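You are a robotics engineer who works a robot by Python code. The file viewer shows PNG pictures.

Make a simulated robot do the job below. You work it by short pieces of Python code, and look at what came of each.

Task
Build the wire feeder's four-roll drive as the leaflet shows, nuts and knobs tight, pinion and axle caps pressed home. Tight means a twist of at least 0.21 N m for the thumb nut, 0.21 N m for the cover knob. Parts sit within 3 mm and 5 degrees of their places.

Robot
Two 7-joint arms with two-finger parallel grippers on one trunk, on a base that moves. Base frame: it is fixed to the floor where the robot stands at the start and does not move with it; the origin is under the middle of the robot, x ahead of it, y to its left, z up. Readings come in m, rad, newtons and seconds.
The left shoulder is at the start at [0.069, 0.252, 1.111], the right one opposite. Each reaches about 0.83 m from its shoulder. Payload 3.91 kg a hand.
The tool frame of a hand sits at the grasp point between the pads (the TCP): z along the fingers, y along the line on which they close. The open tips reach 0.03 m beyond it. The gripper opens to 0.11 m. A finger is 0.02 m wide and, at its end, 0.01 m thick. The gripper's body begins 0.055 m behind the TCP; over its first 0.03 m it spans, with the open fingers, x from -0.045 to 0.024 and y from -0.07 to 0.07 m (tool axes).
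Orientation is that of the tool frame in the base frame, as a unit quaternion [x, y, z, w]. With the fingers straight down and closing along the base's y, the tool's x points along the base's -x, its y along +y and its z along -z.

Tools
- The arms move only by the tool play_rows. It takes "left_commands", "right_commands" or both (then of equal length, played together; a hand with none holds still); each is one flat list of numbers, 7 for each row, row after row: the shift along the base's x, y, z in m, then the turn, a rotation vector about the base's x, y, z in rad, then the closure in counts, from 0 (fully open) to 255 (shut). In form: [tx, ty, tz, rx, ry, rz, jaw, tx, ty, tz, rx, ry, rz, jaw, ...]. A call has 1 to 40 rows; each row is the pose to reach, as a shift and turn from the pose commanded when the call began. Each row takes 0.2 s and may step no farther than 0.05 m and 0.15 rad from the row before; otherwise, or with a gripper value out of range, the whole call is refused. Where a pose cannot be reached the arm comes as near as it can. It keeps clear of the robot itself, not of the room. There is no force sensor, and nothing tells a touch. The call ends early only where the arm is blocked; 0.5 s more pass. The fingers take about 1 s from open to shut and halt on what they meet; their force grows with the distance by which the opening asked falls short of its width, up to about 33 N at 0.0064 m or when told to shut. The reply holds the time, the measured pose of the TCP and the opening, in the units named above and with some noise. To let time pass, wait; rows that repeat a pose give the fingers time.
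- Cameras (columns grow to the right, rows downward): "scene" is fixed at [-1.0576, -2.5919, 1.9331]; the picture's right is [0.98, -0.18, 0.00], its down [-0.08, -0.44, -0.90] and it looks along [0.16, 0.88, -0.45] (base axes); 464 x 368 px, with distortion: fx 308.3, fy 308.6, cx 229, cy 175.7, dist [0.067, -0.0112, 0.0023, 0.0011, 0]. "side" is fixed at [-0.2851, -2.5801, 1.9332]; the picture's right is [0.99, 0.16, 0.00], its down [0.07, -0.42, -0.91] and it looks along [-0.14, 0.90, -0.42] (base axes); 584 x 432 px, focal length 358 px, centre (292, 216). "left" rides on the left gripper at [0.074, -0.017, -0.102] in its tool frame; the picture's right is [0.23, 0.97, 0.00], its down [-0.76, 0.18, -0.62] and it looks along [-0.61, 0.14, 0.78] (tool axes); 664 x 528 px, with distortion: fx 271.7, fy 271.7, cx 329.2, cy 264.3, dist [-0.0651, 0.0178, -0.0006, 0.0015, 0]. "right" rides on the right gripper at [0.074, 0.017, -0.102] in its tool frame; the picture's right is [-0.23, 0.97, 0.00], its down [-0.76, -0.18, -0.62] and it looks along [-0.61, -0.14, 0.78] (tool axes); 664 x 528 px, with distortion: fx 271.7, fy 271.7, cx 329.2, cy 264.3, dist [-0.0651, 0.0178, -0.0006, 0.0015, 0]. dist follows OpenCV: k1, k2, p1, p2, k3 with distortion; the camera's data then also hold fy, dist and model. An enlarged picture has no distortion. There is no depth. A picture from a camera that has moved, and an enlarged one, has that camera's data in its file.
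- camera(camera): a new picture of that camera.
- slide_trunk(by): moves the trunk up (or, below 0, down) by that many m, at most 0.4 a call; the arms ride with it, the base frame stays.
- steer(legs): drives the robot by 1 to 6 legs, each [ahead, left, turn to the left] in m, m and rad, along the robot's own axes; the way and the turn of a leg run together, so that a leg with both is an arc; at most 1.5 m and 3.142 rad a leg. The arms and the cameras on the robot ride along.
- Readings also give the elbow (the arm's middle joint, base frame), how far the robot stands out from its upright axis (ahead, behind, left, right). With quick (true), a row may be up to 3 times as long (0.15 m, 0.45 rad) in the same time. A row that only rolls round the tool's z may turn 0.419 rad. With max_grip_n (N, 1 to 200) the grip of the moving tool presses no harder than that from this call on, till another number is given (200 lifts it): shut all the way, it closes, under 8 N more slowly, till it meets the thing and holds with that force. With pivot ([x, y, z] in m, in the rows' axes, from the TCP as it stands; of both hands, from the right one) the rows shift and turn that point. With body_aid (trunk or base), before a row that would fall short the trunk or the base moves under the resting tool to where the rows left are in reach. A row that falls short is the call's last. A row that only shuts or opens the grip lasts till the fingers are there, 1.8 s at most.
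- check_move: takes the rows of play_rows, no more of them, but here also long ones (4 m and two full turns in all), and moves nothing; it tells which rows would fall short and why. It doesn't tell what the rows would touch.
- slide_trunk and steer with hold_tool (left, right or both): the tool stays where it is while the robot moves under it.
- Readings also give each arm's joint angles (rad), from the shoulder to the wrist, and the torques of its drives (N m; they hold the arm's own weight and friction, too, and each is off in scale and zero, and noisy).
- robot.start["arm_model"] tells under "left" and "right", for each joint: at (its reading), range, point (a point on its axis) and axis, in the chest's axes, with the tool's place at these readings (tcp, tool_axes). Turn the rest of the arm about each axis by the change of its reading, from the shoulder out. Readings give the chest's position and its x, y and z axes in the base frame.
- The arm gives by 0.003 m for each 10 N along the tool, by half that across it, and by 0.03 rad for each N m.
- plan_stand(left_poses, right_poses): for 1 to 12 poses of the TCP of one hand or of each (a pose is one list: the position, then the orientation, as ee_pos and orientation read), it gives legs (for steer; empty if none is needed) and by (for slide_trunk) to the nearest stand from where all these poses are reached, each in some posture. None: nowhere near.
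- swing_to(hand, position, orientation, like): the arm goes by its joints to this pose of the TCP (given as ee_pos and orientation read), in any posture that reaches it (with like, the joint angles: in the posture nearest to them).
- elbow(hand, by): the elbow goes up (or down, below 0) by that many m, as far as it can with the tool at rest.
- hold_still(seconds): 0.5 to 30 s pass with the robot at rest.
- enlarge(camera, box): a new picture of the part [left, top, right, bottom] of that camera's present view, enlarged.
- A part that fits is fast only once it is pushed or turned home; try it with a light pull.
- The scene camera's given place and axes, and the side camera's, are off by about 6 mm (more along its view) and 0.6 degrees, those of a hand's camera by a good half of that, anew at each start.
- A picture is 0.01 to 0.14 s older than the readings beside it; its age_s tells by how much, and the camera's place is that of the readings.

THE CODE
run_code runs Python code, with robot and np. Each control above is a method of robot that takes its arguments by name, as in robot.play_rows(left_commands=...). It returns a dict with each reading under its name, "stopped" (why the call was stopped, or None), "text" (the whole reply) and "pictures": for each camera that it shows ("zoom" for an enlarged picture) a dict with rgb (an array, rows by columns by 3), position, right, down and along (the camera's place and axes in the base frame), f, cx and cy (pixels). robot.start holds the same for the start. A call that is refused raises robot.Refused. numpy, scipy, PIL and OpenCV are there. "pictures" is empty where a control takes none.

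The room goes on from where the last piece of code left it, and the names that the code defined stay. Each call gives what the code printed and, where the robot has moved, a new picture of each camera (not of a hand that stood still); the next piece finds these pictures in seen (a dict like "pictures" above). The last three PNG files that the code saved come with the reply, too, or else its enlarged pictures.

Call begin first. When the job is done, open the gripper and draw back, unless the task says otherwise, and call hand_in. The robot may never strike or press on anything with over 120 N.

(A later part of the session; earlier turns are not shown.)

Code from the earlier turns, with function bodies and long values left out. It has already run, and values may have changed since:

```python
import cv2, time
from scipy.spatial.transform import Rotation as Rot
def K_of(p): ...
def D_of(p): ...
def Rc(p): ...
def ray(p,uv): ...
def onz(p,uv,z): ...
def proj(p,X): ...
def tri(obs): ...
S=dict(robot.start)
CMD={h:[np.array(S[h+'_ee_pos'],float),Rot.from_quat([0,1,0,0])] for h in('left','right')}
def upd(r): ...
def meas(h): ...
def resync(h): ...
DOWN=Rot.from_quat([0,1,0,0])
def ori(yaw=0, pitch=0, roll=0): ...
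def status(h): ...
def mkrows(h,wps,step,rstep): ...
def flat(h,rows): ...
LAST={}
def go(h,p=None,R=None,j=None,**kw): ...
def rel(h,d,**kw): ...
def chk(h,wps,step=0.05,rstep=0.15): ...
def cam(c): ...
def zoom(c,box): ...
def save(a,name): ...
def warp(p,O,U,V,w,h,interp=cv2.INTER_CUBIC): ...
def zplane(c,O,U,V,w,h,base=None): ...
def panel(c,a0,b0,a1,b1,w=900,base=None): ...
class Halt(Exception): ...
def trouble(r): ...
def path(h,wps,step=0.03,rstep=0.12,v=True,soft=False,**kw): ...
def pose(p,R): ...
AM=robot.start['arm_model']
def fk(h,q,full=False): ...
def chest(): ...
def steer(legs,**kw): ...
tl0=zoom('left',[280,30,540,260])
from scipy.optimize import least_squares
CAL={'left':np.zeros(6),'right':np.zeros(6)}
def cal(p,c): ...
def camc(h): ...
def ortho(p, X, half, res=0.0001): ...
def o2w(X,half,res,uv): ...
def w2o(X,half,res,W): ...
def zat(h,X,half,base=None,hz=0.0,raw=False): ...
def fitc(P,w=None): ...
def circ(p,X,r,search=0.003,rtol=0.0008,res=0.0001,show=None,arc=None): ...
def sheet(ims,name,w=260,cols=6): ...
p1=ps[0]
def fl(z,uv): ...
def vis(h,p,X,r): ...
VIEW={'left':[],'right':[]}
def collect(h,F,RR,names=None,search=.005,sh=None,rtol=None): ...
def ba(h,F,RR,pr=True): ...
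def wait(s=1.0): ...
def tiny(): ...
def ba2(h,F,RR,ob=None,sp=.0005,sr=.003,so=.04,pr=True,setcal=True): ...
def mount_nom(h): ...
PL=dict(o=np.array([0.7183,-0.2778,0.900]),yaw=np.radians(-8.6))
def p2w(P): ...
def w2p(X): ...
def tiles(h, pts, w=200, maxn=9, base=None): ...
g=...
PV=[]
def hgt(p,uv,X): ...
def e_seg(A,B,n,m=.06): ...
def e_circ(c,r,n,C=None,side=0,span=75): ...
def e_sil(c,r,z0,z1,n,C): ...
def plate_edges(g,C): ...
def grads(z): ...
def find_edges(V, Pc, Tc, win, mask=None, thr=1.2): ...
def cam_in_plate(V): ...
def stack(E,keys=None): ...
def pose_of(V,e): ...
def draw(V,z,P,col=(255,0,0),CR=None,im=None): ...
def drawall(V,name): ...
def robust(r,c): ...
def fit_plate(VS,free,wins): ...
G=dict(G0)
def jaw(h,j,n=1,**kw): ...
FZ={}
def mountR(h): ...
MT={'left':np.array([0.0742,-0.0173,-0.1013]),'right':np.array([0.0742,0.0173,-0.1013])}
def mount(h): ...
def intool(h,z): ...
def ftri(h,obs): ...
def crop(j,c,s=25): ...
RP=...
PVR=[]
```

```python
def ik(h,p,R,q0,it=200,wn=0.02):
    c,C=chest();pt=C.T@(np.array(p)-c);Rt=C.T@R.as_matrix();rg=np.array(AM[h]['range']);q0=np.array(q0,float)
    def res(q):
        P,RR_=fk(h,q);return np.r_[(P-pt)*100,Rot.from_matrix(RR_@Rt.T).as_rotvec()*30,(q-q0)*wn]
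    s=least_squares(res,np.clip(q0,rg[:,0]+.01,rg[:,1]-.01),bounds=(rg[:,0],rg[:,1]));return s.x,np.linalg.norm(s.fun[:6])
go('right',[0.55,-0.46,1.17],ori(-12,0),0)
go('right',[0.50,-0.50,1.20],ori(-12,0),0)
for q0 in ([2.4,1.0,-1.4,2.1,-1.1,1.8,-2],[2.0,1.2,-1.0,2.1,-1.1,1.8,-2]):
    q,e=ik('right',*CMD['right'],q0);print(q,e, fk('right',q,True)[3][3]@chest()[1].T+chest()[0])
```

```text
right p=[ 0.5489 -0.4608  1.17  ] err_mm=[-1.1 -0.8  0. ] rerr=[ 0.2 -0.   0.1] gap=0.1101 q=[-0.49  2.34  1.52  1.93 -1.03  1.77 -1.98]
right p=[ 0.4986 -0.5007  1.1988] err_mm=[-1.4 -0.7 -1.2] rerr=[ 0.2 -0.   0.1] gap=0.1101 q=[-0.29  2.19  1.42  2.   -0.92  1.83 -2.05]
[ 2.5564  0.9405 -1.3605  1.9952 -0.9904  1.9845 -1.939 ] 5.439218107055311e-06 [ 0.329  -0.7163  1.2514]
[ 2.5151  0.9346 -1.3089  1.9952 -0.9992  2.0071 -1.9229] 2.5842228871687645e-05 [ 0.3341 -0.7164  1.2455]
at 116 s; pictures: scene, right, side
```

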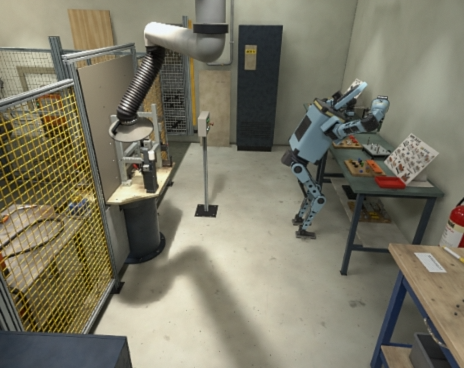

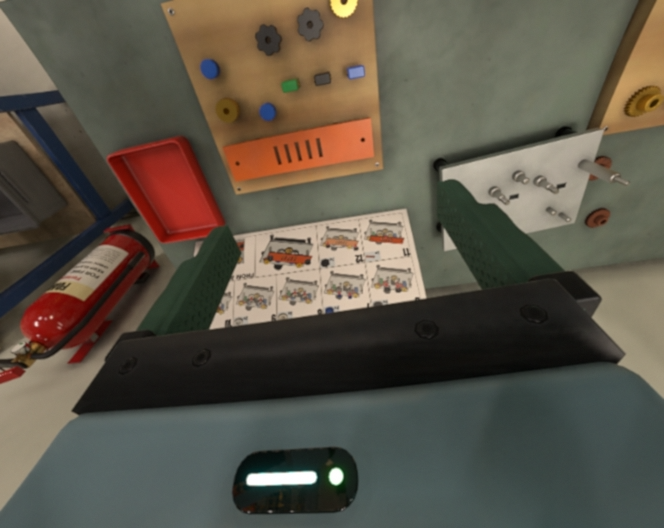

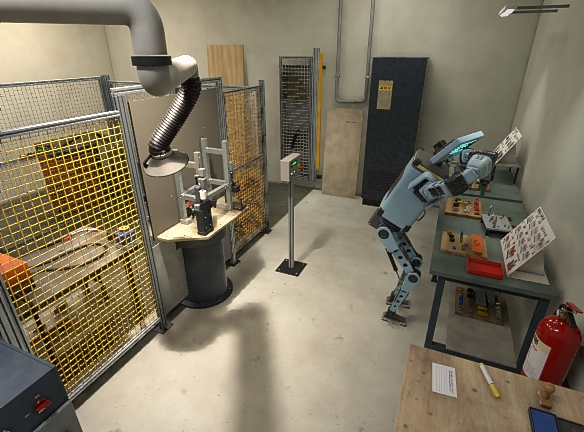

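```python
go('right',[0.38,-0.64,1.20],ori(-12,0),0)
qa=np.array(S['right_joint angles']);qb,e=ik('right',*CMD['right'],[2.5,1.3,-1.3,2.1,-1.0,1.9,-2]);print(qb,e)
c,C=chest()
sw=np.array([C@fk('right',qa+(qb-qa)*t)[0]+c for t in np.linspace(0,1,9)]);print(sw)
def swing(h,p,R,like):
    r=upd(robot.swing_to(hand=h,position=list(map(float,p)),orientation=list(map(float,R.as_quat())),like=list(map(float,like))));LAST['r']=r
    CMD[h]=[np.array(p,float),R];print(trouble(r),status(h))
if sw[:,2].min()>1.05 and sw[:,0].max()<0.6: swing('right',*CMD['right'],qb)
```

```text
right p=[ 0.3782 -0.6394  1.2003] err_mm=[-1.8  0.6  0.3] rerr=[ 0.2 -0.   0.1] gap=0.1101 q=[ 0.78  1.84  0.4   2.09 -0.92  2.01 -2.47]
[ 2.9671  1.4351 -1.7466  2.1555 -1.008   2.0071 -2.2882] 5.68169020607756
[[ 0.3787 -0.6389  1.2004]
 [ 0.3694 -0.6495  1.1891]
 [ 0.3673 -0.6537  1.1768]
 [ 0.3717 -0.6521  1.1662]
 [ 0.3807 -0.6459  1.1594]
 [ 0.3915 -0.6368  1.1571]
 [ 0.4016 -0.627   1.1592]
 [ 0.409  -0.6186  1.1648]
 [ 0.4122 -0.6138  1.1729]]
[] right p=[ 0.3796 -0.6405  1.1998] err_mm=[-0.4 -0.5 -0.2] rerr=[-0.1 -0.1  0.1] gap=0.1101 q=[ 0.94  2.27 -0.04  2.09 -0.78  1.66 -2.79]
at 120 s; pictures: scene, right, side
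```

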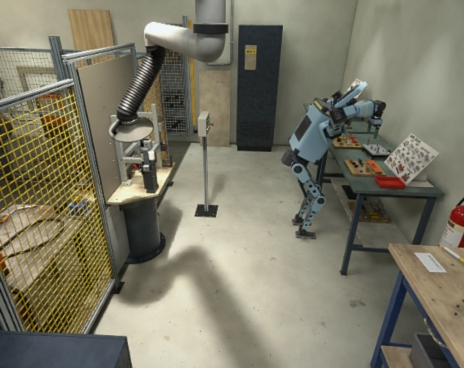

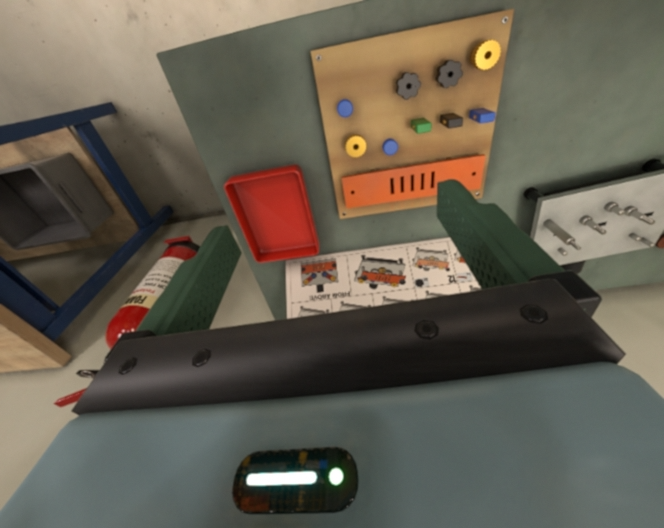

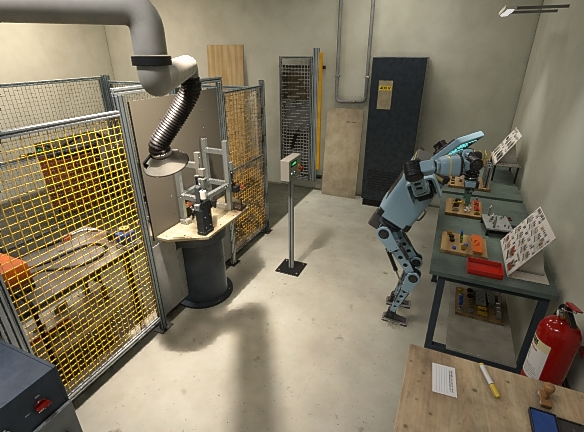

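```python
tgt=(np.array([0.48,-0.52,1.14]),ori(-12,0))
qa=np.array(S['right_joint angles']);qb,e=ik('right',*tgt,[2.5,1.1,-1.4,2.1,-1.0,1.8,-2]);print(qb,e)
c,C=chest()
sw=np.array([C@fk('right',qa+(qb-qa)*t)[0]+c for t in np.linspace(0,1,9)]);print(sw)
if e<.05 and sw[:,2].min()>1.05 and sw[:,0].max()<0.6: swing('right',*tgt,qb)
```

```text
[ 2.5053  1.0926 -1.4393  2.1715 -1.0638  1.8829 -1.9776] 1.5524242973700095e-06
[[ 0.3794 -0.6403  1.2   ]
 [ 0.3675 -0.6555  1.1776]
 [ 0.3701 -0.6574  1.1529]
 [ 0.3848 -0.6473  1.1321]
 [ 0.4068 -0.6276  1.1192]
 [ 0.4307 -0.6012  1.1151]
 [ 0.4521 -0.5719  1.1186]
 [ 0.4687 -0.5436  1.1274]
 [ 0.48   -0.52    1.14  ]]
[] right p=[ 0.4787 -0.5194  1.1416] err_mm=[-1.3  0.6  1.6] rerr=[-0.  -0.1 -0.1] gap=0.1101 q=[ 2.2   1.04 -1.07  2.17 -1.1   2.03 -1.89]
at 124 s; pictures: scene, right, side
```

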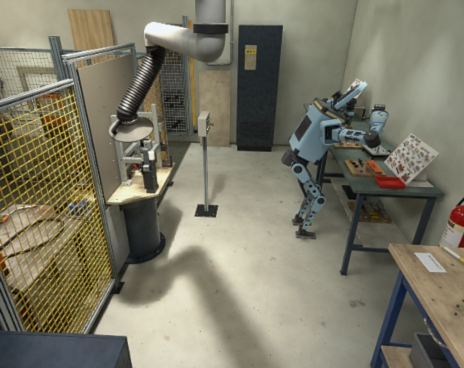

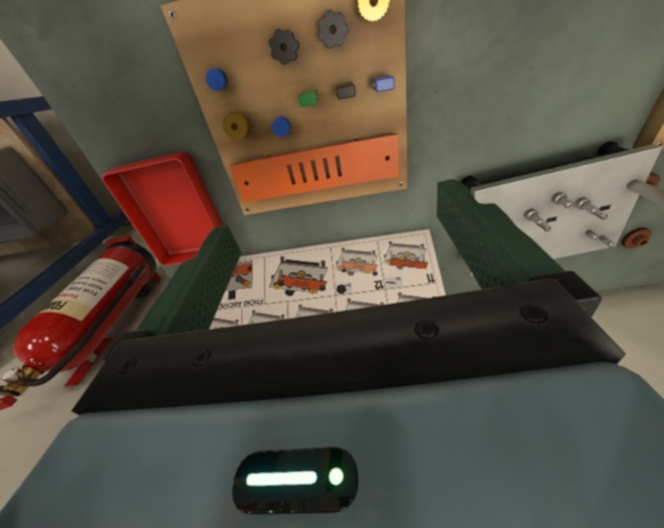

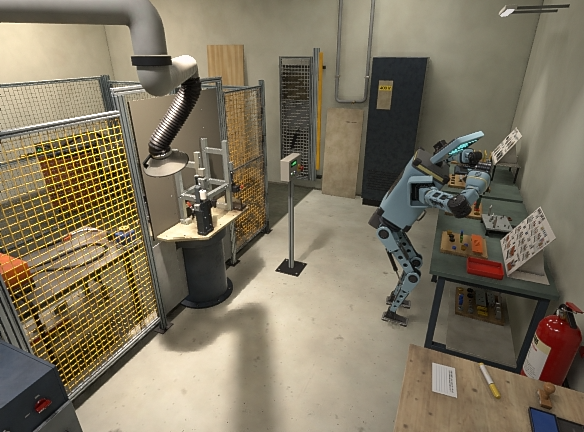

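```python
go('right',[0.56,-0.44,1.10],ori(-12,0),0)
PVR=[]
for p,R in RP:
    go('right',p,R,0);wait()
    PVR.append(tiles('right',p2w(g),maxn=4))
tiny()
```

```text
right p=[ 0.5596 -0.4402  1.1002] err_mm=[-0.4 -0.2  0.2] rerr=[ 0.   0.2 -0.1] gap=0.1101 q=[ 2.12  0.73 -1.17  2.02 -1.3   1.95 -1.79]
right p=[ 0.6797 -0.3087  1.0491] err_mm=[-0.3  1.3 -0.9] rerr=[0.1 0.1 0. ] gap=0.1101 q=[ 2.07  0.25 -1.31  1.52 -1.55  1.84 -1.9 ]
right p=[ 0.6797 -0.269   1.0608] err_mm=[-0.3  1.   0.8] rerr=[ 0.1 -0.   0.2] gap=0.1101 q=[ 2.16  0.22 -1.4   1.59 -1.55  1.67 -2.34]
right p=[ 0.689  -0.2896  1.0505] err_mm=[-1.   0.4  0.5] rerr=[-0.1  0.1 -0. ] gap=0.1101 q=[ 2.2   0.2  -1.47  1.45 -1.43  1.72 -1.05]
right p=[ 0.6807 -0.2796  1.0505] err_mm=[0.7 0.4 0.5] rerr=[ 0.   0.2 -0.1] gap=0.1101 q=[ 2.22  0.19 -1.5   1.48 -1.4   1.7  -0.14]
right p=[ 0.67   -0.2808  1.0612] err_mm=[ 0.  -0.8  1.2] rerr=[-0.  -0.  -0.1] gap=0.1101 q=[ 2.27  0.21 -1.52  1.52 -1.35  1.67  0.84]
right p=[ 0.6909 -0.2904  1.0495] err_mm=[ 0.9 -0.4 -0.5] rerr=[0.1 0.1 0. ] gap=0.1101 q=[ 2.21  0.28 -1.48  1.64 -1.57  1.57 -0.6 ]
right p=[ 0.6487 -0.2895  1.0286] err_mm=[-1.3  0.5 -1.4] rerr=[-0.1  0.1 -0. ] gap=0.1101 q=[ 2.24  0.32 -1.58  1.9  -1.71  1.55 -1.6 ]
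at 149 s; pictures: scene, right, side, z.png
```

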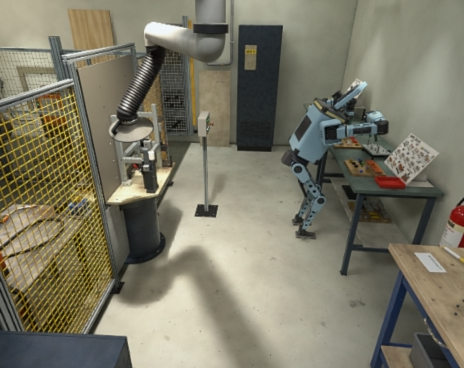

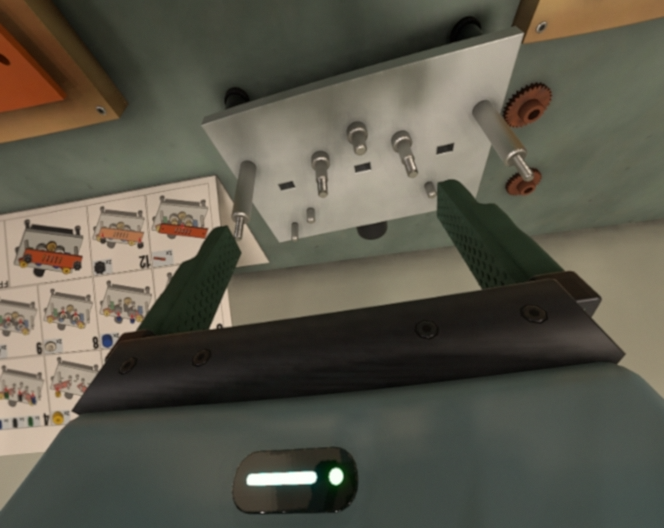

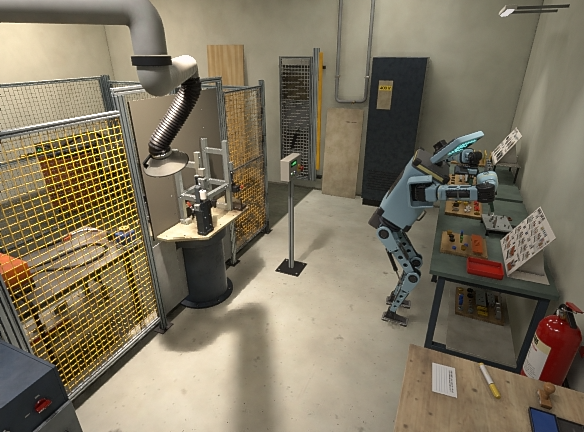

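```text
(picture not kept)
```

```python
def locate(V,wins=(2,1.2,.7,.4),sp=1.0,sr=1.2,keys=None,extra=None,e0=None):
    V['CR0']=cam_in_plate(V);e=np.zeros(6) if e0 is None else np.array(e0,float)
    for win in wins:
        C,R=pose_of(V,e);E=plate_edges(G,C)
        if extra: E.update(extra(C))
        P,T,nm=stack(E,keys);Pc=R.inv().apply(P-C);M,n,ok=find_edges(V,Pc/1000,R.inv().apply(T),win/1000);D=Pc[ok,2];P=P[ok];M=M[ok];n=n[ok]
        def r_(e):
            C,R=pose_of(V,e);Pc=R.inv().apply(P-C);return ((Pc[:,:2]/Pc[:,2:]-M)*n).sum(1)*D
        s=least_squares(lambda e:np.r_[robust(r_(e),max(.12,win*.3))/.25,e[:3]/sp,e[3:]/sr],e);e=s.x
    V['e']=e;r=r_(e);V['q']=(int((np.abs(r)<.15).sum()),int(ok.sum()));V['sd']=np.sqrt(np.diag(np.linalg.inv(s.jac.T@s.jac)))
    V['used']=P[np.abs(r)<.15];return e
def solvecal(h,VS):
    T=[];
    for V in VS:
        C,R=pose_of(V,V['e']);Cw=p2w(C);Rw=Rot.from_euler('z',PL['yaw'])*R;b=V['base'];R0=Rot.from_matrix(Rc(b))
        T.append(np.r_[R0.inv().apply(Cw-b['position']),(R0.inv()*Rw).as_rotvec()])
    T=np.array(T);print((T*1000).round(2));return T
for V in PVR:
    locate(V,(6,6,4,3,2,1.2,.7,.4),sp=6,sr=10);print(V['e'].round(2),V['q'])
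T=solvecal('right',PVR);print('mean',T.mean(0)*1000)
for V in PV: locate(V)
TL_=solvecal('left',PV);print(TL_.mean(0)*1000,CAL['left']*1000)
drawall(PVR[0],'a.png')
```

```text
[ 4.39 -2.67 -3.77 -5.73 -0.29 10.8 ] (356, 448)
[ 4.04 -1.23 -4.49 -4.01 -0.84  9.79] (374, 504)
[ 1.27 -4.96 -3.73 -3.79  4.78  9.83] (348, 465)
[-1.37 -4.25 -4.21  4.41  8.48 11.52] (231, 360)
[-3.34 -0.46 -4.07  4.45  2.81 10.8 ] (309, 429)
[-0.12 -5.28 -3.43 -2.82  5.06  9.25] (322, 440)
[ 4.64 -2.64 -2.01 -8.12  4.23  8.03] (339, 457)
[[ -1.48   1.51   6.01  -1.71   2.44 -11.86]
 [ -2.41  -0.74   5.62   0.57   4.25  -9.7 ]
 [ -1.     1.6    6.04  -1.36   1.46 -11.4 ]
 [  0.51   0.83   6.06   0.5   -0.24 -14.96]
 [ -0.16   0.09   5.28  -1.96   2.92 -11.49]
 [ -1.29   2.37   5.69  -0.42   1.27 -10.83]
 [ -1.59   1.11   5.36   2.74   1.95 -11.7 ]]
mean [ -1.0593   0.9666   5.7254  -0.2332   2.0068 -11.707 ]
[[ 0.23 -3.13 -4.41  0.55  0.25  2.03]
 [ 0.39 -2.47 -2.72 -0.05  0.13  2.06]
 [ 0.08 -1.41 -3.88 -0.71  0.07  1.55]
 [-0.21 -1.82 -4.03 -0.6   0.28  2.66]
 [ 0.45 -2.83 -5.04  0.72  0.5   2.46]
 [-1.15 -2.95 -4.47  1.37  1.37  2.93]]
[-0.0353 -2.4366 -4.0923  0.2142  0.4331  2.2806] [-0.2436 -2.5345 -4.0841 -0.1013 -0.4932  1.369 ]
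at 149 s; pictures: a.png
```

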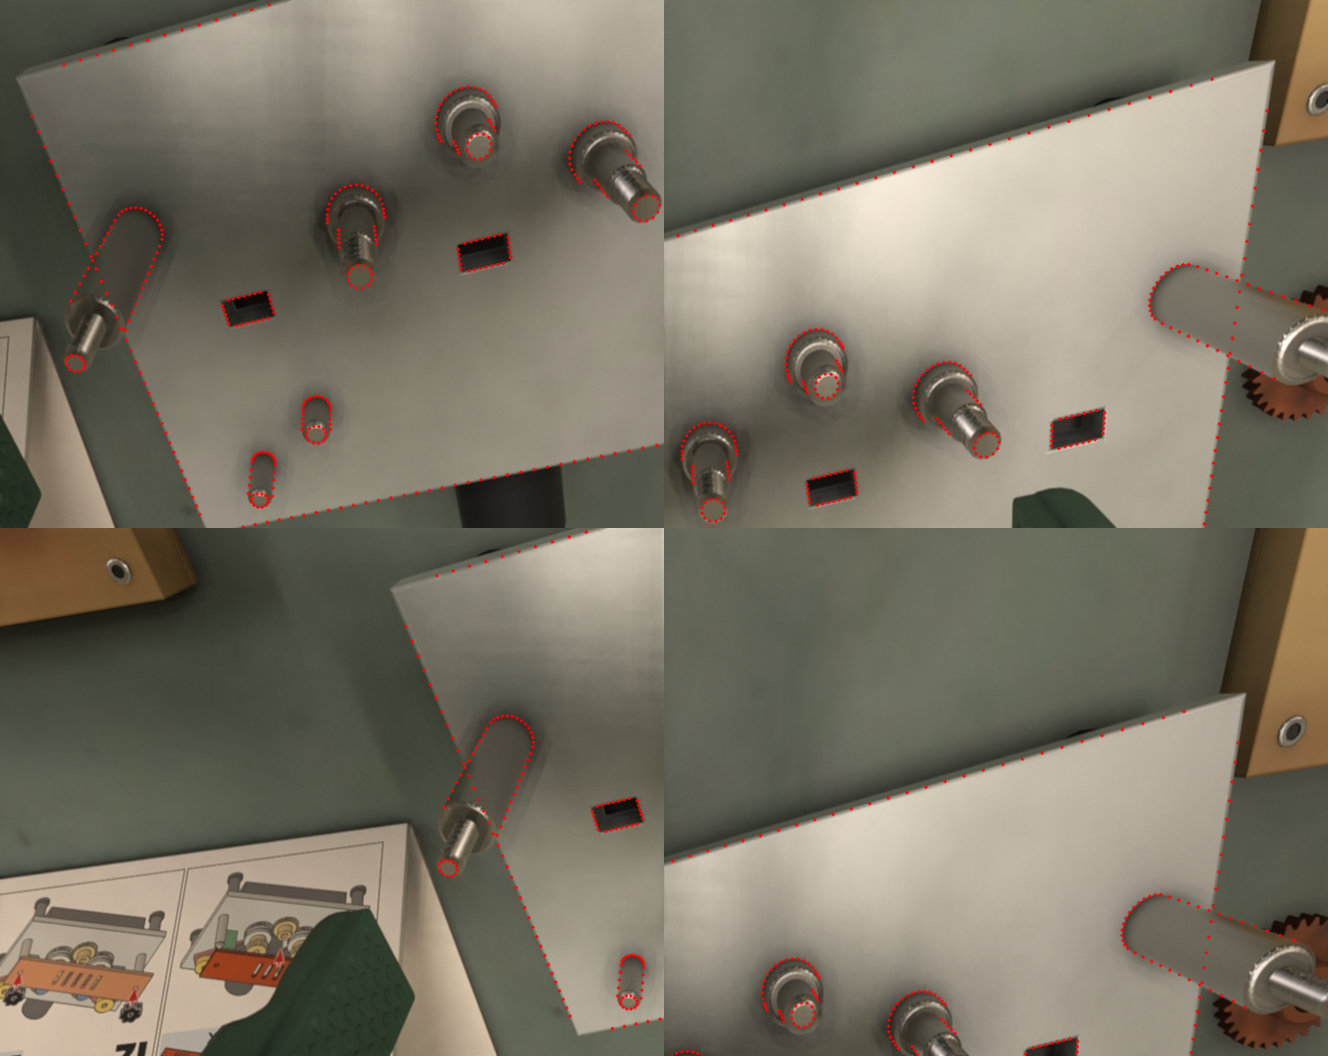

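```python
CAL['right']=T.mean(0)
for V in PVR: locate(V)
T=solvecal('right',PVR);CAL['right']=T.mean(0);print(CAL['right']*1000)
CAL['left']=(CAL['left']+TL_.mean(0))/2
go('right',[0.56,-0.44,1.06],ori(-12,0),0)
go('right',[0.47,-0.53,1.0],ori(-15,0),0);wait()
ims=[]
for j in (0,150):
    jaw('right',j,v=False);wait(.5);z=zoom('right',[190,150,490,330]);q=intool('right',z);gp=S['right_finger_gap']
    im=z['rgb'].copy()
    for s in(-1,1):
        for x in(-.0097,.0102):
            u=proj(q,[x,s*(gp/2+.001),.0301])[0];cv2.circle(im,(int(u[0]*8),int(u[1]*8)),10,(255,0,0),-1,cv2.LINE_AA,3)
    ims.append(im)
jaw('right',0,v=False);wait(.5)
save(np.hstack(ims),'a.png')
pr1=camc('right')
```

```text
[[ -1.46   1.62   6.02  -1.32   2.35 -11.9 ]
 [ -2.1   -0.73   5.61   0.58   3.33 -10.17]
 [ -1.03   1.67   6.07  -1.11   1.57 -11.38]
 [ -0.14   0.65   6.11   0.13   1.82 -13.21]
 [ -0.05   0.33   5.39  -0.89   2.55 -11.63]
 [ -1.28   2.34   5.69  -0.51   1.26 -10.99]
 [ -1.59   0.9    5.31   1.93   1.91 -11.58]]
[ -1.092    0.9684   5.742   -0.1714   2.1122 -11.5508]
right p=[ 0.5594 -0.4408  1.059 ] err_mm=[-0.6 -0.8 -1. ] rerr=[0.  0.  0.1] gap=0.1101 q=[ 2.24  0.79 -1.45  2.08 -1.32  1.73 -1.84]
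right p=[ 0.4691 -0.5295  1.0002] err_mm=[-0.9  0.5  0.2] rerr=[0.1 0.1 0.1] gap=0.1101 q=[ 2.1   1.24 -1.45  2.38 -1.42  1.68 -1.95]
at 157 s; pictures: scene, right, side, a.png
```

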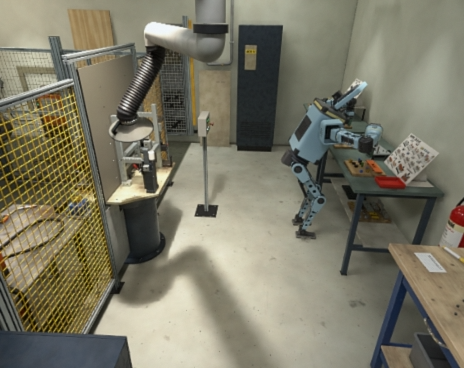

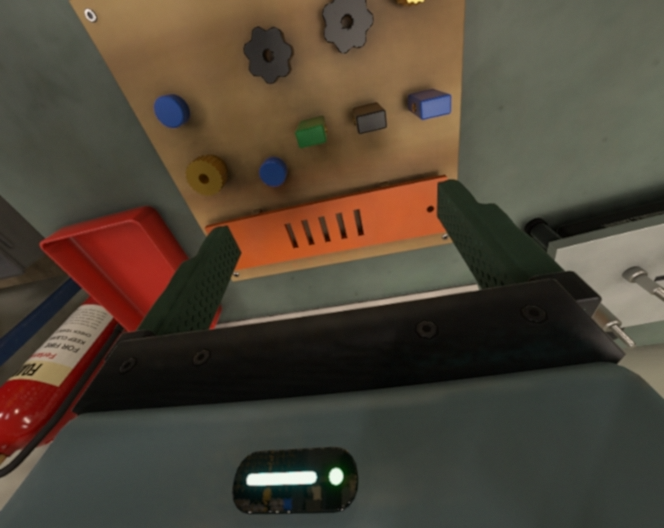

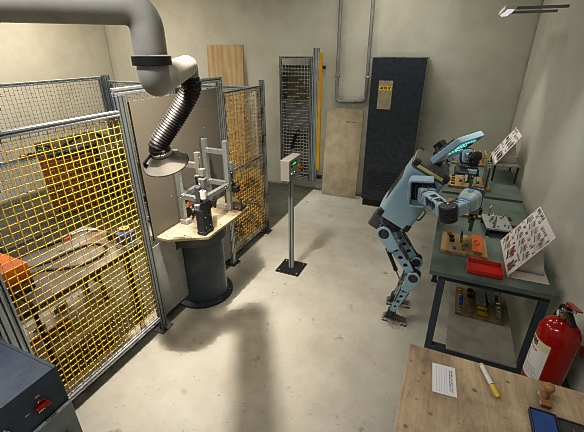

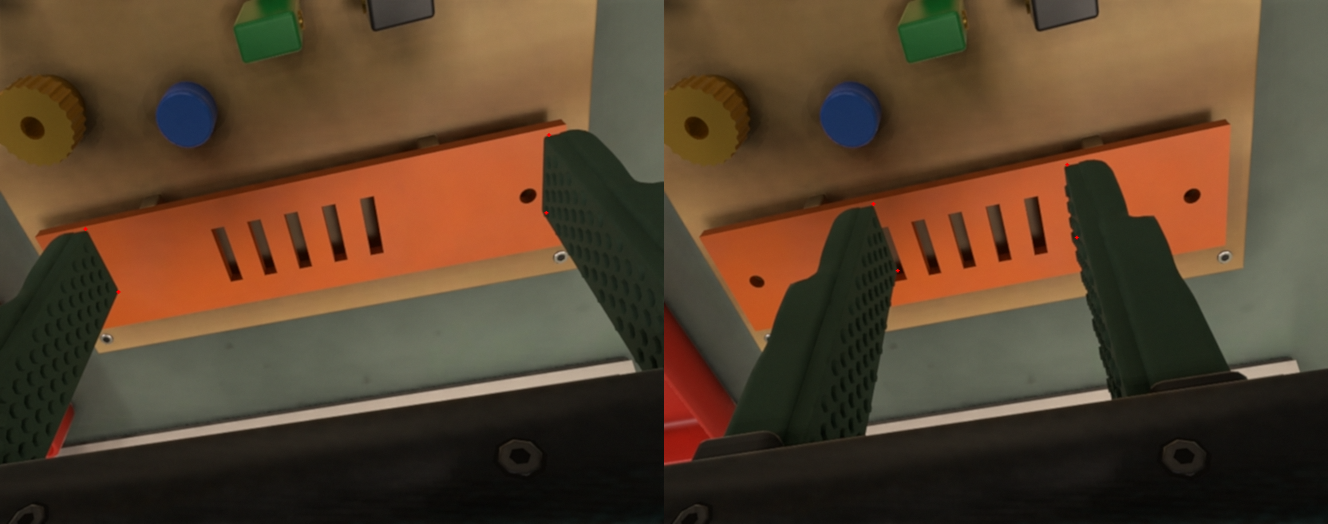

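```python
BODY={}
for h,poly in (('left',[(0,480),(85,355),(135,284),(340,305),(522,339),(562,405),(664,510),(664,528),(0,528)]),('right',[(0,500),(70,408),(118,337),(340,306),(560,272),(630,355),(664,385),(664,528),(0,528)])):
    m=np.zeros((528,664),'u1');cv2.fillPoly(m,[np.array(poly)],1);BODY[h]=m
def tool2cam(h,P):
    t,R=mount(h);return R.inv().apply(np.asarray(P,float)-t*1000)
def pix(V,Pc): return cv2.projectPoints(np.asarray(Pc,float),np.zeros(3),np.zeros(3),K_of(V['base']),D_of(V['base']))[0][:,0]
def box(x,y,z): return np.array([(a,b,c) for a in x for b in y for c in z],float)
def mkmask(V,hulls=()):
    h=V['h'];m=BODY[h].copy();g2=V['gap']*500;H=list(hulls)
    for s in(-1,1):
        H+=[box((-10.3,10.7),(s*(g2+.2),s*(g2+11)),(30.5,-45)),box((-11,11.5),(s*(g2+.2),s*(g2+15)),(4,-45)),box((-11,13),(s*(g2+.2),s*(g2+20)),(-20,-45))]
    for P in H: cv2.fillConvexPoly(m,cv2.convexHull(np.clip(pix(V,tool2cam(h,P)),-2000,2000).astype('i4')),1)
    return m
def toolpose(V):
    b=cal(V['base'],CAL[V['h']]);t,Rm=mount(V['h']);R=Rot.from_matrix(Rc(b))*Rm.inv();p=b['position']-R.apply(t)
    return (p+V['tool'][0])/2,R
def view(h,pts,w=130,maxn=4,hulls=(),tool=False):
    # pts: world points (m), or tool points (mm) with tool=True
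    V=dict(h=h,base=cam(h),tool=meas(h),cmd=tuple(CMD[h]),gap=S[h+'_finger_gap'],z=[]);V['mask']=mkmask(V,hulls);V['tp']=toolpose(V)
    addtiles(V,pts,w,maxn,tool);return V
def w2t(V,X): return V['tp'][1].inv().apply(np.asarray(X,float)-V['tp'][0])*1000
def t2w(V,P): return V['tp'][1].apply(np.asarray(P,float)/1000)+V['tp'][0]
def addtiles(V,pts,w=130,maxn=4,tool=False,minpts=1):
    Pc=tool2cam(V['h'],pts if tool else w2t(V,pts));Pc=Pc[Pc[:,2]>20];Pc=Pc[np.abs(Pc[:,:2]/Pc[:,2:]).max(1)<1.5]
    if not len(Pc): return
    uv=pix(V,Pc);k=(uv[:,0]>3)&(uv[:,0]<660)&(uv[:,1]>3)&(uv[:,1]<524);uv=uv[k];uv=uv[V['mask'][uv[:,1].astype(int),uv[:,0].astype(int)]==0]
    hh=w*528/664;n=0;mg=7
    while len(uv) and n<maxn:
        xs=np.arange(0,664-w+1,4);ys=np.arange(0,340,4)
        a=((uv[None,:,0]>xs[:,None]+mg)|(xs[:,None]==0))&(uv[None,:,0]<xs[:,None]+w-mg);b=((uv[None,:,1]>ys[:,None]+mg)|(ys[:,None]==0))&(uv[None,:,1]<ys[:,None]+hh-mg)
        cnt=a.astype(float)@b.T.astype(float)
        if cnt.max()<minpts: break
        ij=np.argwhere(cnt==cnt.max());i,j=ij[np.argmin(((ij-ij.mean(0))**2).sum(1))]
        V['z'].append(zoom(V['h'],[xs[i],ys[j],xs[i]+w,ys[j]+hh]));uv=uv[~(a[i]&b[j])];n+=1
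def hidden(P,C,cyls):
    hid=np.zeros(len(P),bool);d=C-P
    for (x,y,r,z0,z1) in cyls:
        t0=np.clip((z0-P[:,2])/d[:,2],0,1);t1=np.clip((z1-P[:,2])/d[:,2],0,1);a=P[:,:2]-[x,y]
        t=np.clip(-(a*d[:,:2]).sum(1)/(d[:,:2]**2).sum(1),t0,t1);hid|=(np.linalg.norm(a+t[:,None]*d[:,:2],axis=1)<r)&(t1>t0+1e-4)
    return hid
def fitobj(V,fn,p0,R0,sd=(3,3,3,5,5,50),wins=(2,1.2,.7,.4),g=None,free=(),cyls=(),mask=None,gsd=2.):
    # object pose in the tool frame (mm); sd in mm and mrad along/about the object's own axes
    h=V['h'];t,Rm=mount(h);t=t*1000;x=np.zeros(6+len(free));sd=np.r_[sd,[gsd]*len(free)];g0=dict(g or {});p0=np.array(p0,float)
    def st(x):
        R=R0*Rot.from_rotvec(x[3:6]/1000);p=p0+R0.apply(x[:3]);gg=dict(g0)
        for k,v in zip(free,x[6:]): gg[k]=g0[k]+v
        return p,R,gg,R.inv().apply(t-p)
    for win in wins:
        p,R,gg,C=st(x);P,T,nm=stack(fn(gg,C));Pc=Rm.inv().apply(R.apply(P)+p-t)
        M,n,ok=find_edges(V,Pc/1000,(Rm.inv()*R).apply(T),win/1000,mask=mask)
        if len(cyls): ok&=~hidden(P,C,cyls)
        D=Pc[ok,2];M=M[ok];n=n[ok];P0_=P
        def r_(x):
            p,R,gg,C=st(x);P=stack(fn(gg,C))[0] if len(free) else P0_
            Pc=Rm.inv().apply(R.apply(P[ok])+p-t);return ((Pc[:,:2]/Pc[:,2:]-M)*n).sum(1)*D
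        s=least_squares(lambda x:np.r_[robust(r_(x),max(.1,win*.3))/.25,x/sd],x,max_nfev=30);x=s.x
    p,R,gg,C=st(x);r=r_(x);inl=np.abs(r)<.15
    return dict(p=p,R=R,g=gg,C=C,x=x,n=(int(inl.sum()),int(ok.sum())),sd=np.sqrt(np.diag(np.linalg.inv(s.jac.T@s.jac))),P=stack(fn(gg,C))[0],inl=np.where(ok)[0][inl],nm=nm)
def show(V,fits,name='a.png',tiles_=None,flip=True,cols=2,size=(664,528)):
    ims=[]
    for z in (V['z'] if tiles_ is None else [V['z'][i] for i in tiles_]):
        im=z['rgb'].copy()
        for f in fits:
            Pc=tool2cam(V['h'],f['R'].apply(f['P'])+f['p']);u=Pc[:,:2]/Pc[:,2:]*z['f']+[z['cx'],z['cy']];I=set(f['inl'])
            for i,a in enumerate(u):
                if abs(a).max()<3000 and Pc[i,2]>0: cv2.circle(im,(int(round(a[0]*8)),int(round(a[1]*8))),10,(0,255,0) if i in I else (255,0,255),-1,cv2.LINE_AA,3)
        ims.append(cv2.resize(im[::-1,::-1] if flip else im,size,interpolation=cv2.INTER_AREA))
    while len(ims)>cols and len(ims)%cols: ims.append(ims[0]*0)
    im=np.vstack([np.hstack(ims[i:i+cols]) for i in range(0,len(ims),cols)])
    if name: save(im,name)
    return im
def RZ(d): return Rot.from_euler('z',d,degrees=True)
def yawof(R): a=R.apply([1,0,0]);return np.degrees(np.arctan2(a[1],a[0]))
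def fitw(V,fn,X,Rw,**kw):
    f=fitobj(V,fn,w2t(V,X),V['tp'][1].inv()*Rw,**kw);f['X']=t2w(V,f['p']);f['Rw']=V['tp'][1]*f['R'];f['yaw']=yawof(f['Rw']);return f
def grid(X,R,x,y,z,n=4): return R.apply(box(np.linspace(*x,n),np.linspace(*y,n),z)/1000)+X
go('left',[0.665,0.01,0.98],ori(-10,12),0);wait()
VA1=view('left',grid(np.array([0.68,-0.012,0.87]),RZ(-106),(-48,48),(-18,18),(-8,12,35)),w=200,maxn=1)
save(VA1['z'][0]['rgb'][::-1,::-1],'a.png')
go('left',[0.70,0.0,0.98],ori(60,0),0);wait()
VA2=view('left',grid(np.array([0.68,-0.012,0.87]),RZ(-106),(-48,48),(-18,18),(-8,12,35)),w=220,maxn=1)
save(VA2['z'][0]['rgb'][::-1,::-1],'b.png')
```

```text
left p=[0.6648 0.0084 0.9795] err_mm=[-0.2 -1.6 -0.5] rerr=[-0.1  0.1  0.3] gap=0.1103 q=[ 2.03  1.14 -1.46  2.29 -1.7   1.57 -1.95]
left p=[ 0.7003 -0.0015  0.9819] err_mm=[ 0.3 -1.5  1.9] rerr=[-0.1  0.4  0.4] gap=0.1103 q=[ 2.01  1.   -1.44  2.   -1.53  1.68 -0.87]
at 162 s; pictures: scene, left, side, a.png, b.png
```

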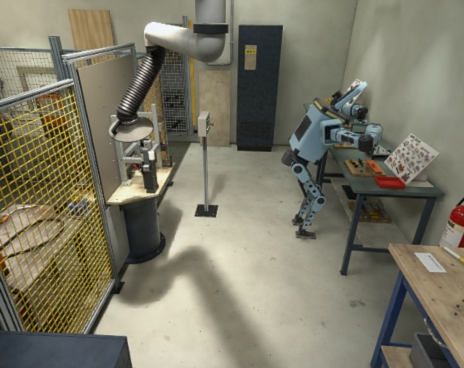

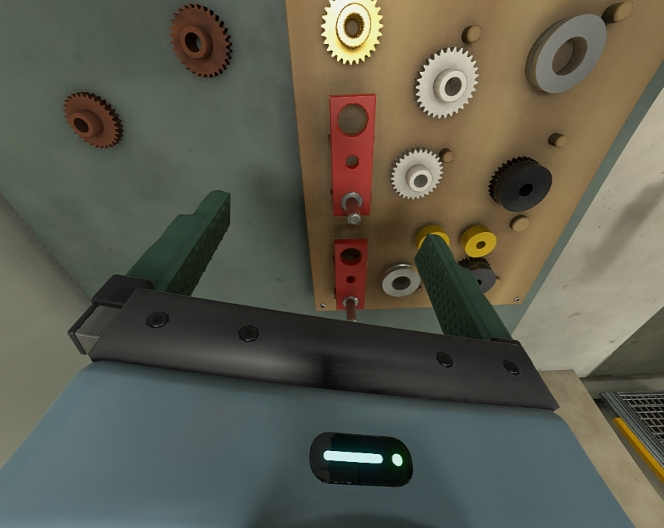

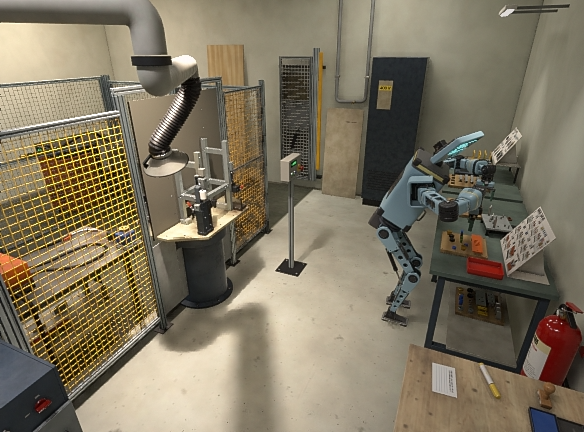

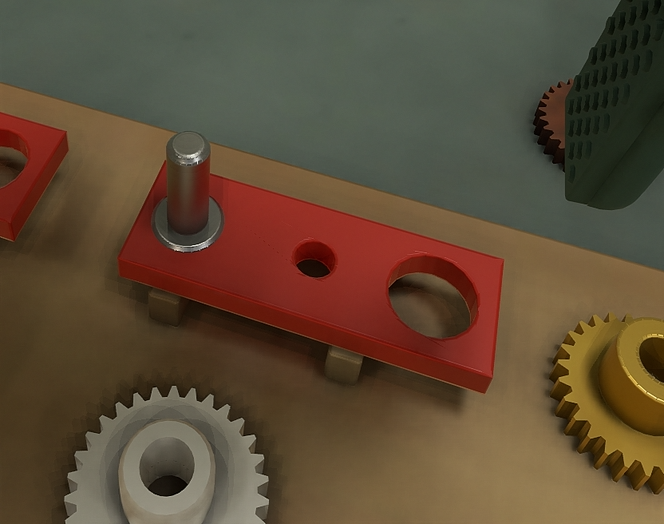

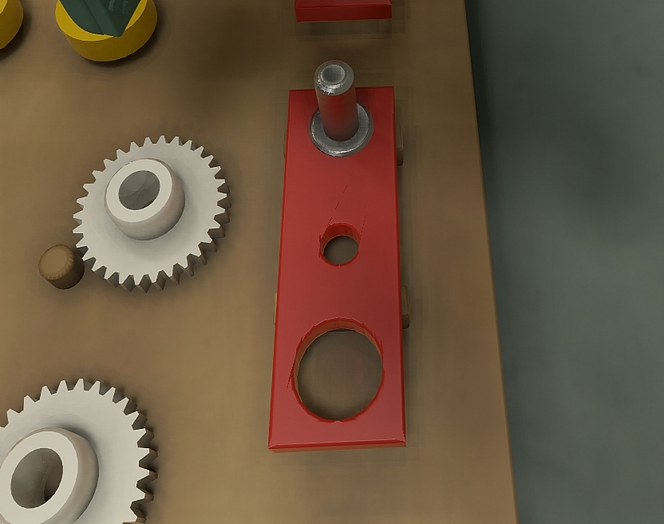

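```python
def zc(V,i=0): return cal(V['z'][i],CAL[V['h']])
def tr2(pairs):
    return tri([(zc(V),fl(V['z'][0],uv)) for V,uv in pairs])
pts={n:tr2([(VA1,a),(VA2,b)]) for n,a,b in [('small',(315,258),(340,245)),('big',(433,298),(339,369)),('axtop',(188,144),(334,74)),('c1',(491,378),(270,447)),('c2',(504,258),(405,444)),('c3',(119,256),(289,90)),('c1low',(486,393),(270,453))]}
a0=pts['small'][0];ya=np.degrees(np.arctan2(*(pts['big'][0]-a0)[1::-1]));print(a0,ya)
for n,(X,e) in pts.items(): print(n,(RZ(-ya).apply(X-a0)*1000).round(1),e)
def rect_edges(E,xa,xb,w,t,C,nl=24,nw=10,low=True):
    E['e1']=e_seg([xb,w,0],[xa,w,0],nl);E['e2']=e_seg([xb,-w,0],[xa,-w,0],nl);E['e3']=e_seg([xa,-w,0],[xa,w,0],nw,.1);E['e4']=e_seg([xb,-w,0],[xb,w,0],nw,.1)
def arm_edges(g,C):
    E={};rect_edges(E,g['xa'],g['xb'],g['w'],g['t'],C)
    E['small']=e_circ([0,0,0],g['r1'],20);E['big']=e_circ([28,0,0],g['r2'],36)
    E['axsil']=e_sil([g['ax'],0],g['ar'],3,g['ah']-3,8,C);E['axtop']=e_circ([g['ax'],0,g['ah']],g['at'],14);E['fl']=e_circ([g['ax'],0,0],g['fr'],14,C,1)
    return E
GA=dict(xa=43.,xb=-43.,w=14.5,t=8.,r1=4.9,r2=10.3,ax=-32.,ar=5.,ah=28.,at=3.2,fr=8.5)
fs=[]
for V in (VA1,VA2):
    f=fitw(V,arm_edges,a0,RZ(ya),g=GA,free=[k for k in GA if k!='t'],sd=(2,2,2,2,2,30),wins=(2.5,1.5,1,.6,.4));fs.append(f)
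    print(f['X'],f['yaw'],f['n'],{k:round(float(v),2) for k,v in f['g'].items()})
save(np.hstack([show(VA1,fs[:1],None),show(VA2,fs[1:],None)]),'a.png')
```

```text
[ 0.6785 -0.0121  0.8809] -104.67017733956823
small [0. 0. 0.] [0.0001, 0.0001]
big [28.1  0.  -1.1] [0.0004, 0.0004]
axtop [-32.5  -0.   28.9] [0.0002, 0.0002]
c1 [ 42.8 -14.8  -0.7] [0.0004, 0.0004]
c2 [43.1 14.9  0.6] [0.0, 0.0]
c3 [-43.9 -15.2   0.5] [0.0001, 0.0001]
c1low [ 43.2 -15.5  -6.3] [0.0002, 0.0002]
[ 0.6785 -0.0117  0.8821] -104.58525236778084 (142, 164) {'xa': 43.06, 'xb': -44.01, 'w': 14.73, 't': 8.0, 'r1': 4.84, 'r2': 10.29, 'ax': -32.2, 'ar': 4.97, 'ah': 29.03, 'at': 3.19, 'fr': 8.99}
[ 0.6785 -0.0119  0.8822] -104.59388056640776 (118, 161) {'xa': 42.61, 'xb': -44.13, 'w': 14.76, 't': 8.0, 'r1': 5.12, 'r2': 10.52, 'ax': -33.0, 'ar': 5.04, 'ah': 25.06, 'at': 4.15, 'fr': 9.25}
at 162 s; pictures: a.png
```

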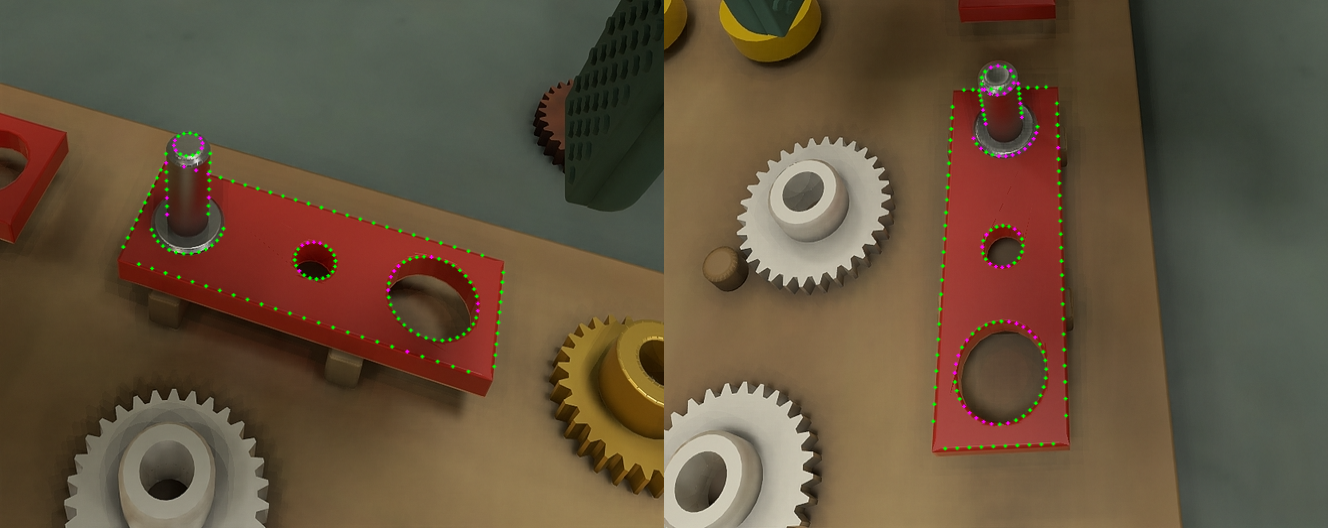

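```python
def slab_edges(E,xa,xb,w,t,C,nl=24,nw=10,pre='e',z=0.):
    for k,A,B,near,n in(('1',(xb,w),(xa,w),C[1]>w,nl),('2',(xb,-w),(xa,-w),C[1]<-w,nl),('3',(xa,-w),(xa,w),C[0]>xa,nw),('4',(xb,-w),(xb,w),C[0]<xb,nw)):
        zz=z-t if near else z;E[pre+k]=e_seg([*A,zz],[*B,zz],n,.07)
def hole_edges(E,k,c,r,t,C,n=14):
    E[k+'n']=e_circ([c[0],c[1],c[2]],r,n,C,1,80)
    if t: E[k+'f']=e_circ([c[0],c[1],c[2]-t],r,max(n*2//3,5),C,-1,45)
def arm_edges(g,C):
    E={};slab_edges(E,g['xa'],g['xb'],g['w'],g['t'],C)
    hole_edges(E,'small',[0,0,0],g['r1'],g['t'],C,10);hole_edges(E,'big',[28,0,0],g['r2'],g['t'],C,20)
    E['axsil']=e_sil([g['ax'],0],g['ar'],3,g['ah']-3,8,C);E['fl']=e_circ([g['ax'],0,0],g['fr'],14,C,1)
    return E
GA.update(xa=43,xb=-44,w=15,t=7,r1=4.8,r2=10.3,ah=29,fr=9)
fs=[]
for V in (VA1,VA2):
    f=fitw(V,arm_edges,[0.6785,-0.0118,0.882],RZ(-104.6),g=GA,free=['xa','xb','w','t','r1','r2','fr'],sd=(1,1,1,2,2,30),wins=(1.2,.8,.6,.4));fs.append(f)
    print(f['X'],f['yaw'],f['n'],{k:round(float(v),2) for k,v in f['g'].items()})
save(np.hstack([show(VA1,fs[:1],None),show(VA2,fs[1:],None)]),'a.png')
print('bar foot',tr2([(VA1,(356,384)),(VA1,(356,384))]) if 0 else '')
vs0=VIEW['left'];
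print('screw',tri([(cal(p1,CAL['left']),(184,211)),(cal(tl0,CAL['left']),fl(tl0,(597,88)))]))
```

```text
[ 0.6782 -0.0116  0.8823] -104.27960750630005 (125, 146) {'xa': 43.01, 'xb': -43.97, 'w': 15.05, 't': 7.63, 'r1': 4.7, 'r2': 10.25, 'ax': -32.0, 'ar': 5.0, 'ah': 29.0, 'at': 3.2, 'fr': 8.56}
[ 0.6786 -0.0119  0.8831] -104.62302935526459 (104, 142) {'xa': 42.2, 'xb': -43.67, 'w': 14.68, 't': 10.22, 'r1': 5.15, 'r2': 10.47, 'ax': -32.0, 'ar': 5.0, 'ah': 29.0, 'at': 3.2, 'fr': 9.17}
bar foot 
screw (array([ 0.6825, -0.1257,  0.8602]), [0.0001, 0.0001])
at 162 s; pictures: a.png
```

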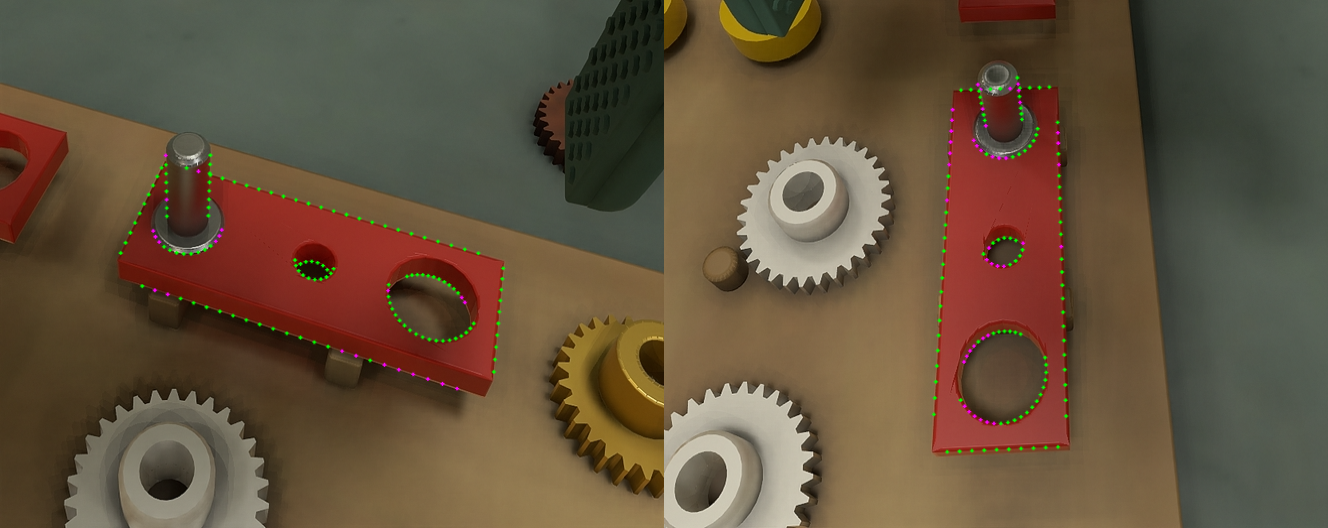

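```python
GA.update(xa=43,xb=-44,w=15,t=8,r1=4.8,r2=10.3,ah=29,fr=8.7)
YAW={'left':60.,'right':-15.}
def J(w): return float(np.clip(255*(1-w/110.),0,255))
def goy(h,p=None,yaw=None,j=None,step=.03,rstep=.14,**kw):
    p0=CMD[h][0];p=p0 if p is None else np.array(p,float);y0=YAW[h];yaw=y0 if yaw is None else yaw
    n=max(1,int(np.ceil(abs(yaw-y0)/80)));wps=[(p0+(p-p0)*i/n,ori(y0+(yaw-y0)*i/n),j) for i in range(1,n+1)]
    try: r=path(h,wps,step=step,rstep=rstep,**kw)
    except Halt:
        ym=yawof(CMD[h][1]*DOWN.inv());c=[ym+360*k for k in(-1,0,1)];lo,hi=min(y0,yaw)-10,max(y0,yaw)+10;YAW[h]=[a for a in c if lo<=a<=hi][0];raise
    YAW[h]=yaw;return r
def wrap(a): return (a+180)%360-180
def tiltof(V,f): 
    a=(V['tp'][1]*f['R']).apply([0,0,1]);return (a[:2]*1000).round(1)
ARM={}
ARM[1]=(np.array([0.6783,-0.0117,0.882]),-104.5)
goy('left',[0.68,-0.01,0.99],160,J(44))
goy('left',ARM[1][0]+[0,0,0.0235+0.035],255.5);wait()
def armpts(X,yaw): return grid(X,RZ(yaw),(-46,45),(-16,16),(-8,0),5)
V=view('left',armpts(*ARM[1]),w=170,maxn=2)
f=fitw(V,arm_edges,ARM[1][0],RZ(ARM[1][1]),g=GA,sd=(2,2,2,2,2,30));print(f['X'],f['yaw'],f['p'],f['n'],f['sd'].round(2),tiltof(V,f))
show(V,[f]);
```

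```text
left p=[ 0.6813 -0.0107  0.9914] err_mm=[ 1.3 -0.7  1.4] rerr=[-0.1 -0.1  0.4] gap=0.0438 q=[ 2.04  1.   -1.44  2.07 -1.51  1.69  0.95]
left p=[ 0.6791 -0.0122  0.9415] err_mm=[ 0.8 -0.5  1. ] rerr=[0.3 0.  0.5] gap=0.0438 q=[ 1.97  1.   -1.52  2.08 -1.61  1.58  2.62]
[ 0.6799 -0.0115  0.8835] -104.46547330183778 [ 1.7244  0.26   58.0678] (114, 147) [0.09 0.05 0.2  1.79 1.81 1.45] [0.4 0.6]
at 169 s; pictures: scene, left, side, a.png
```

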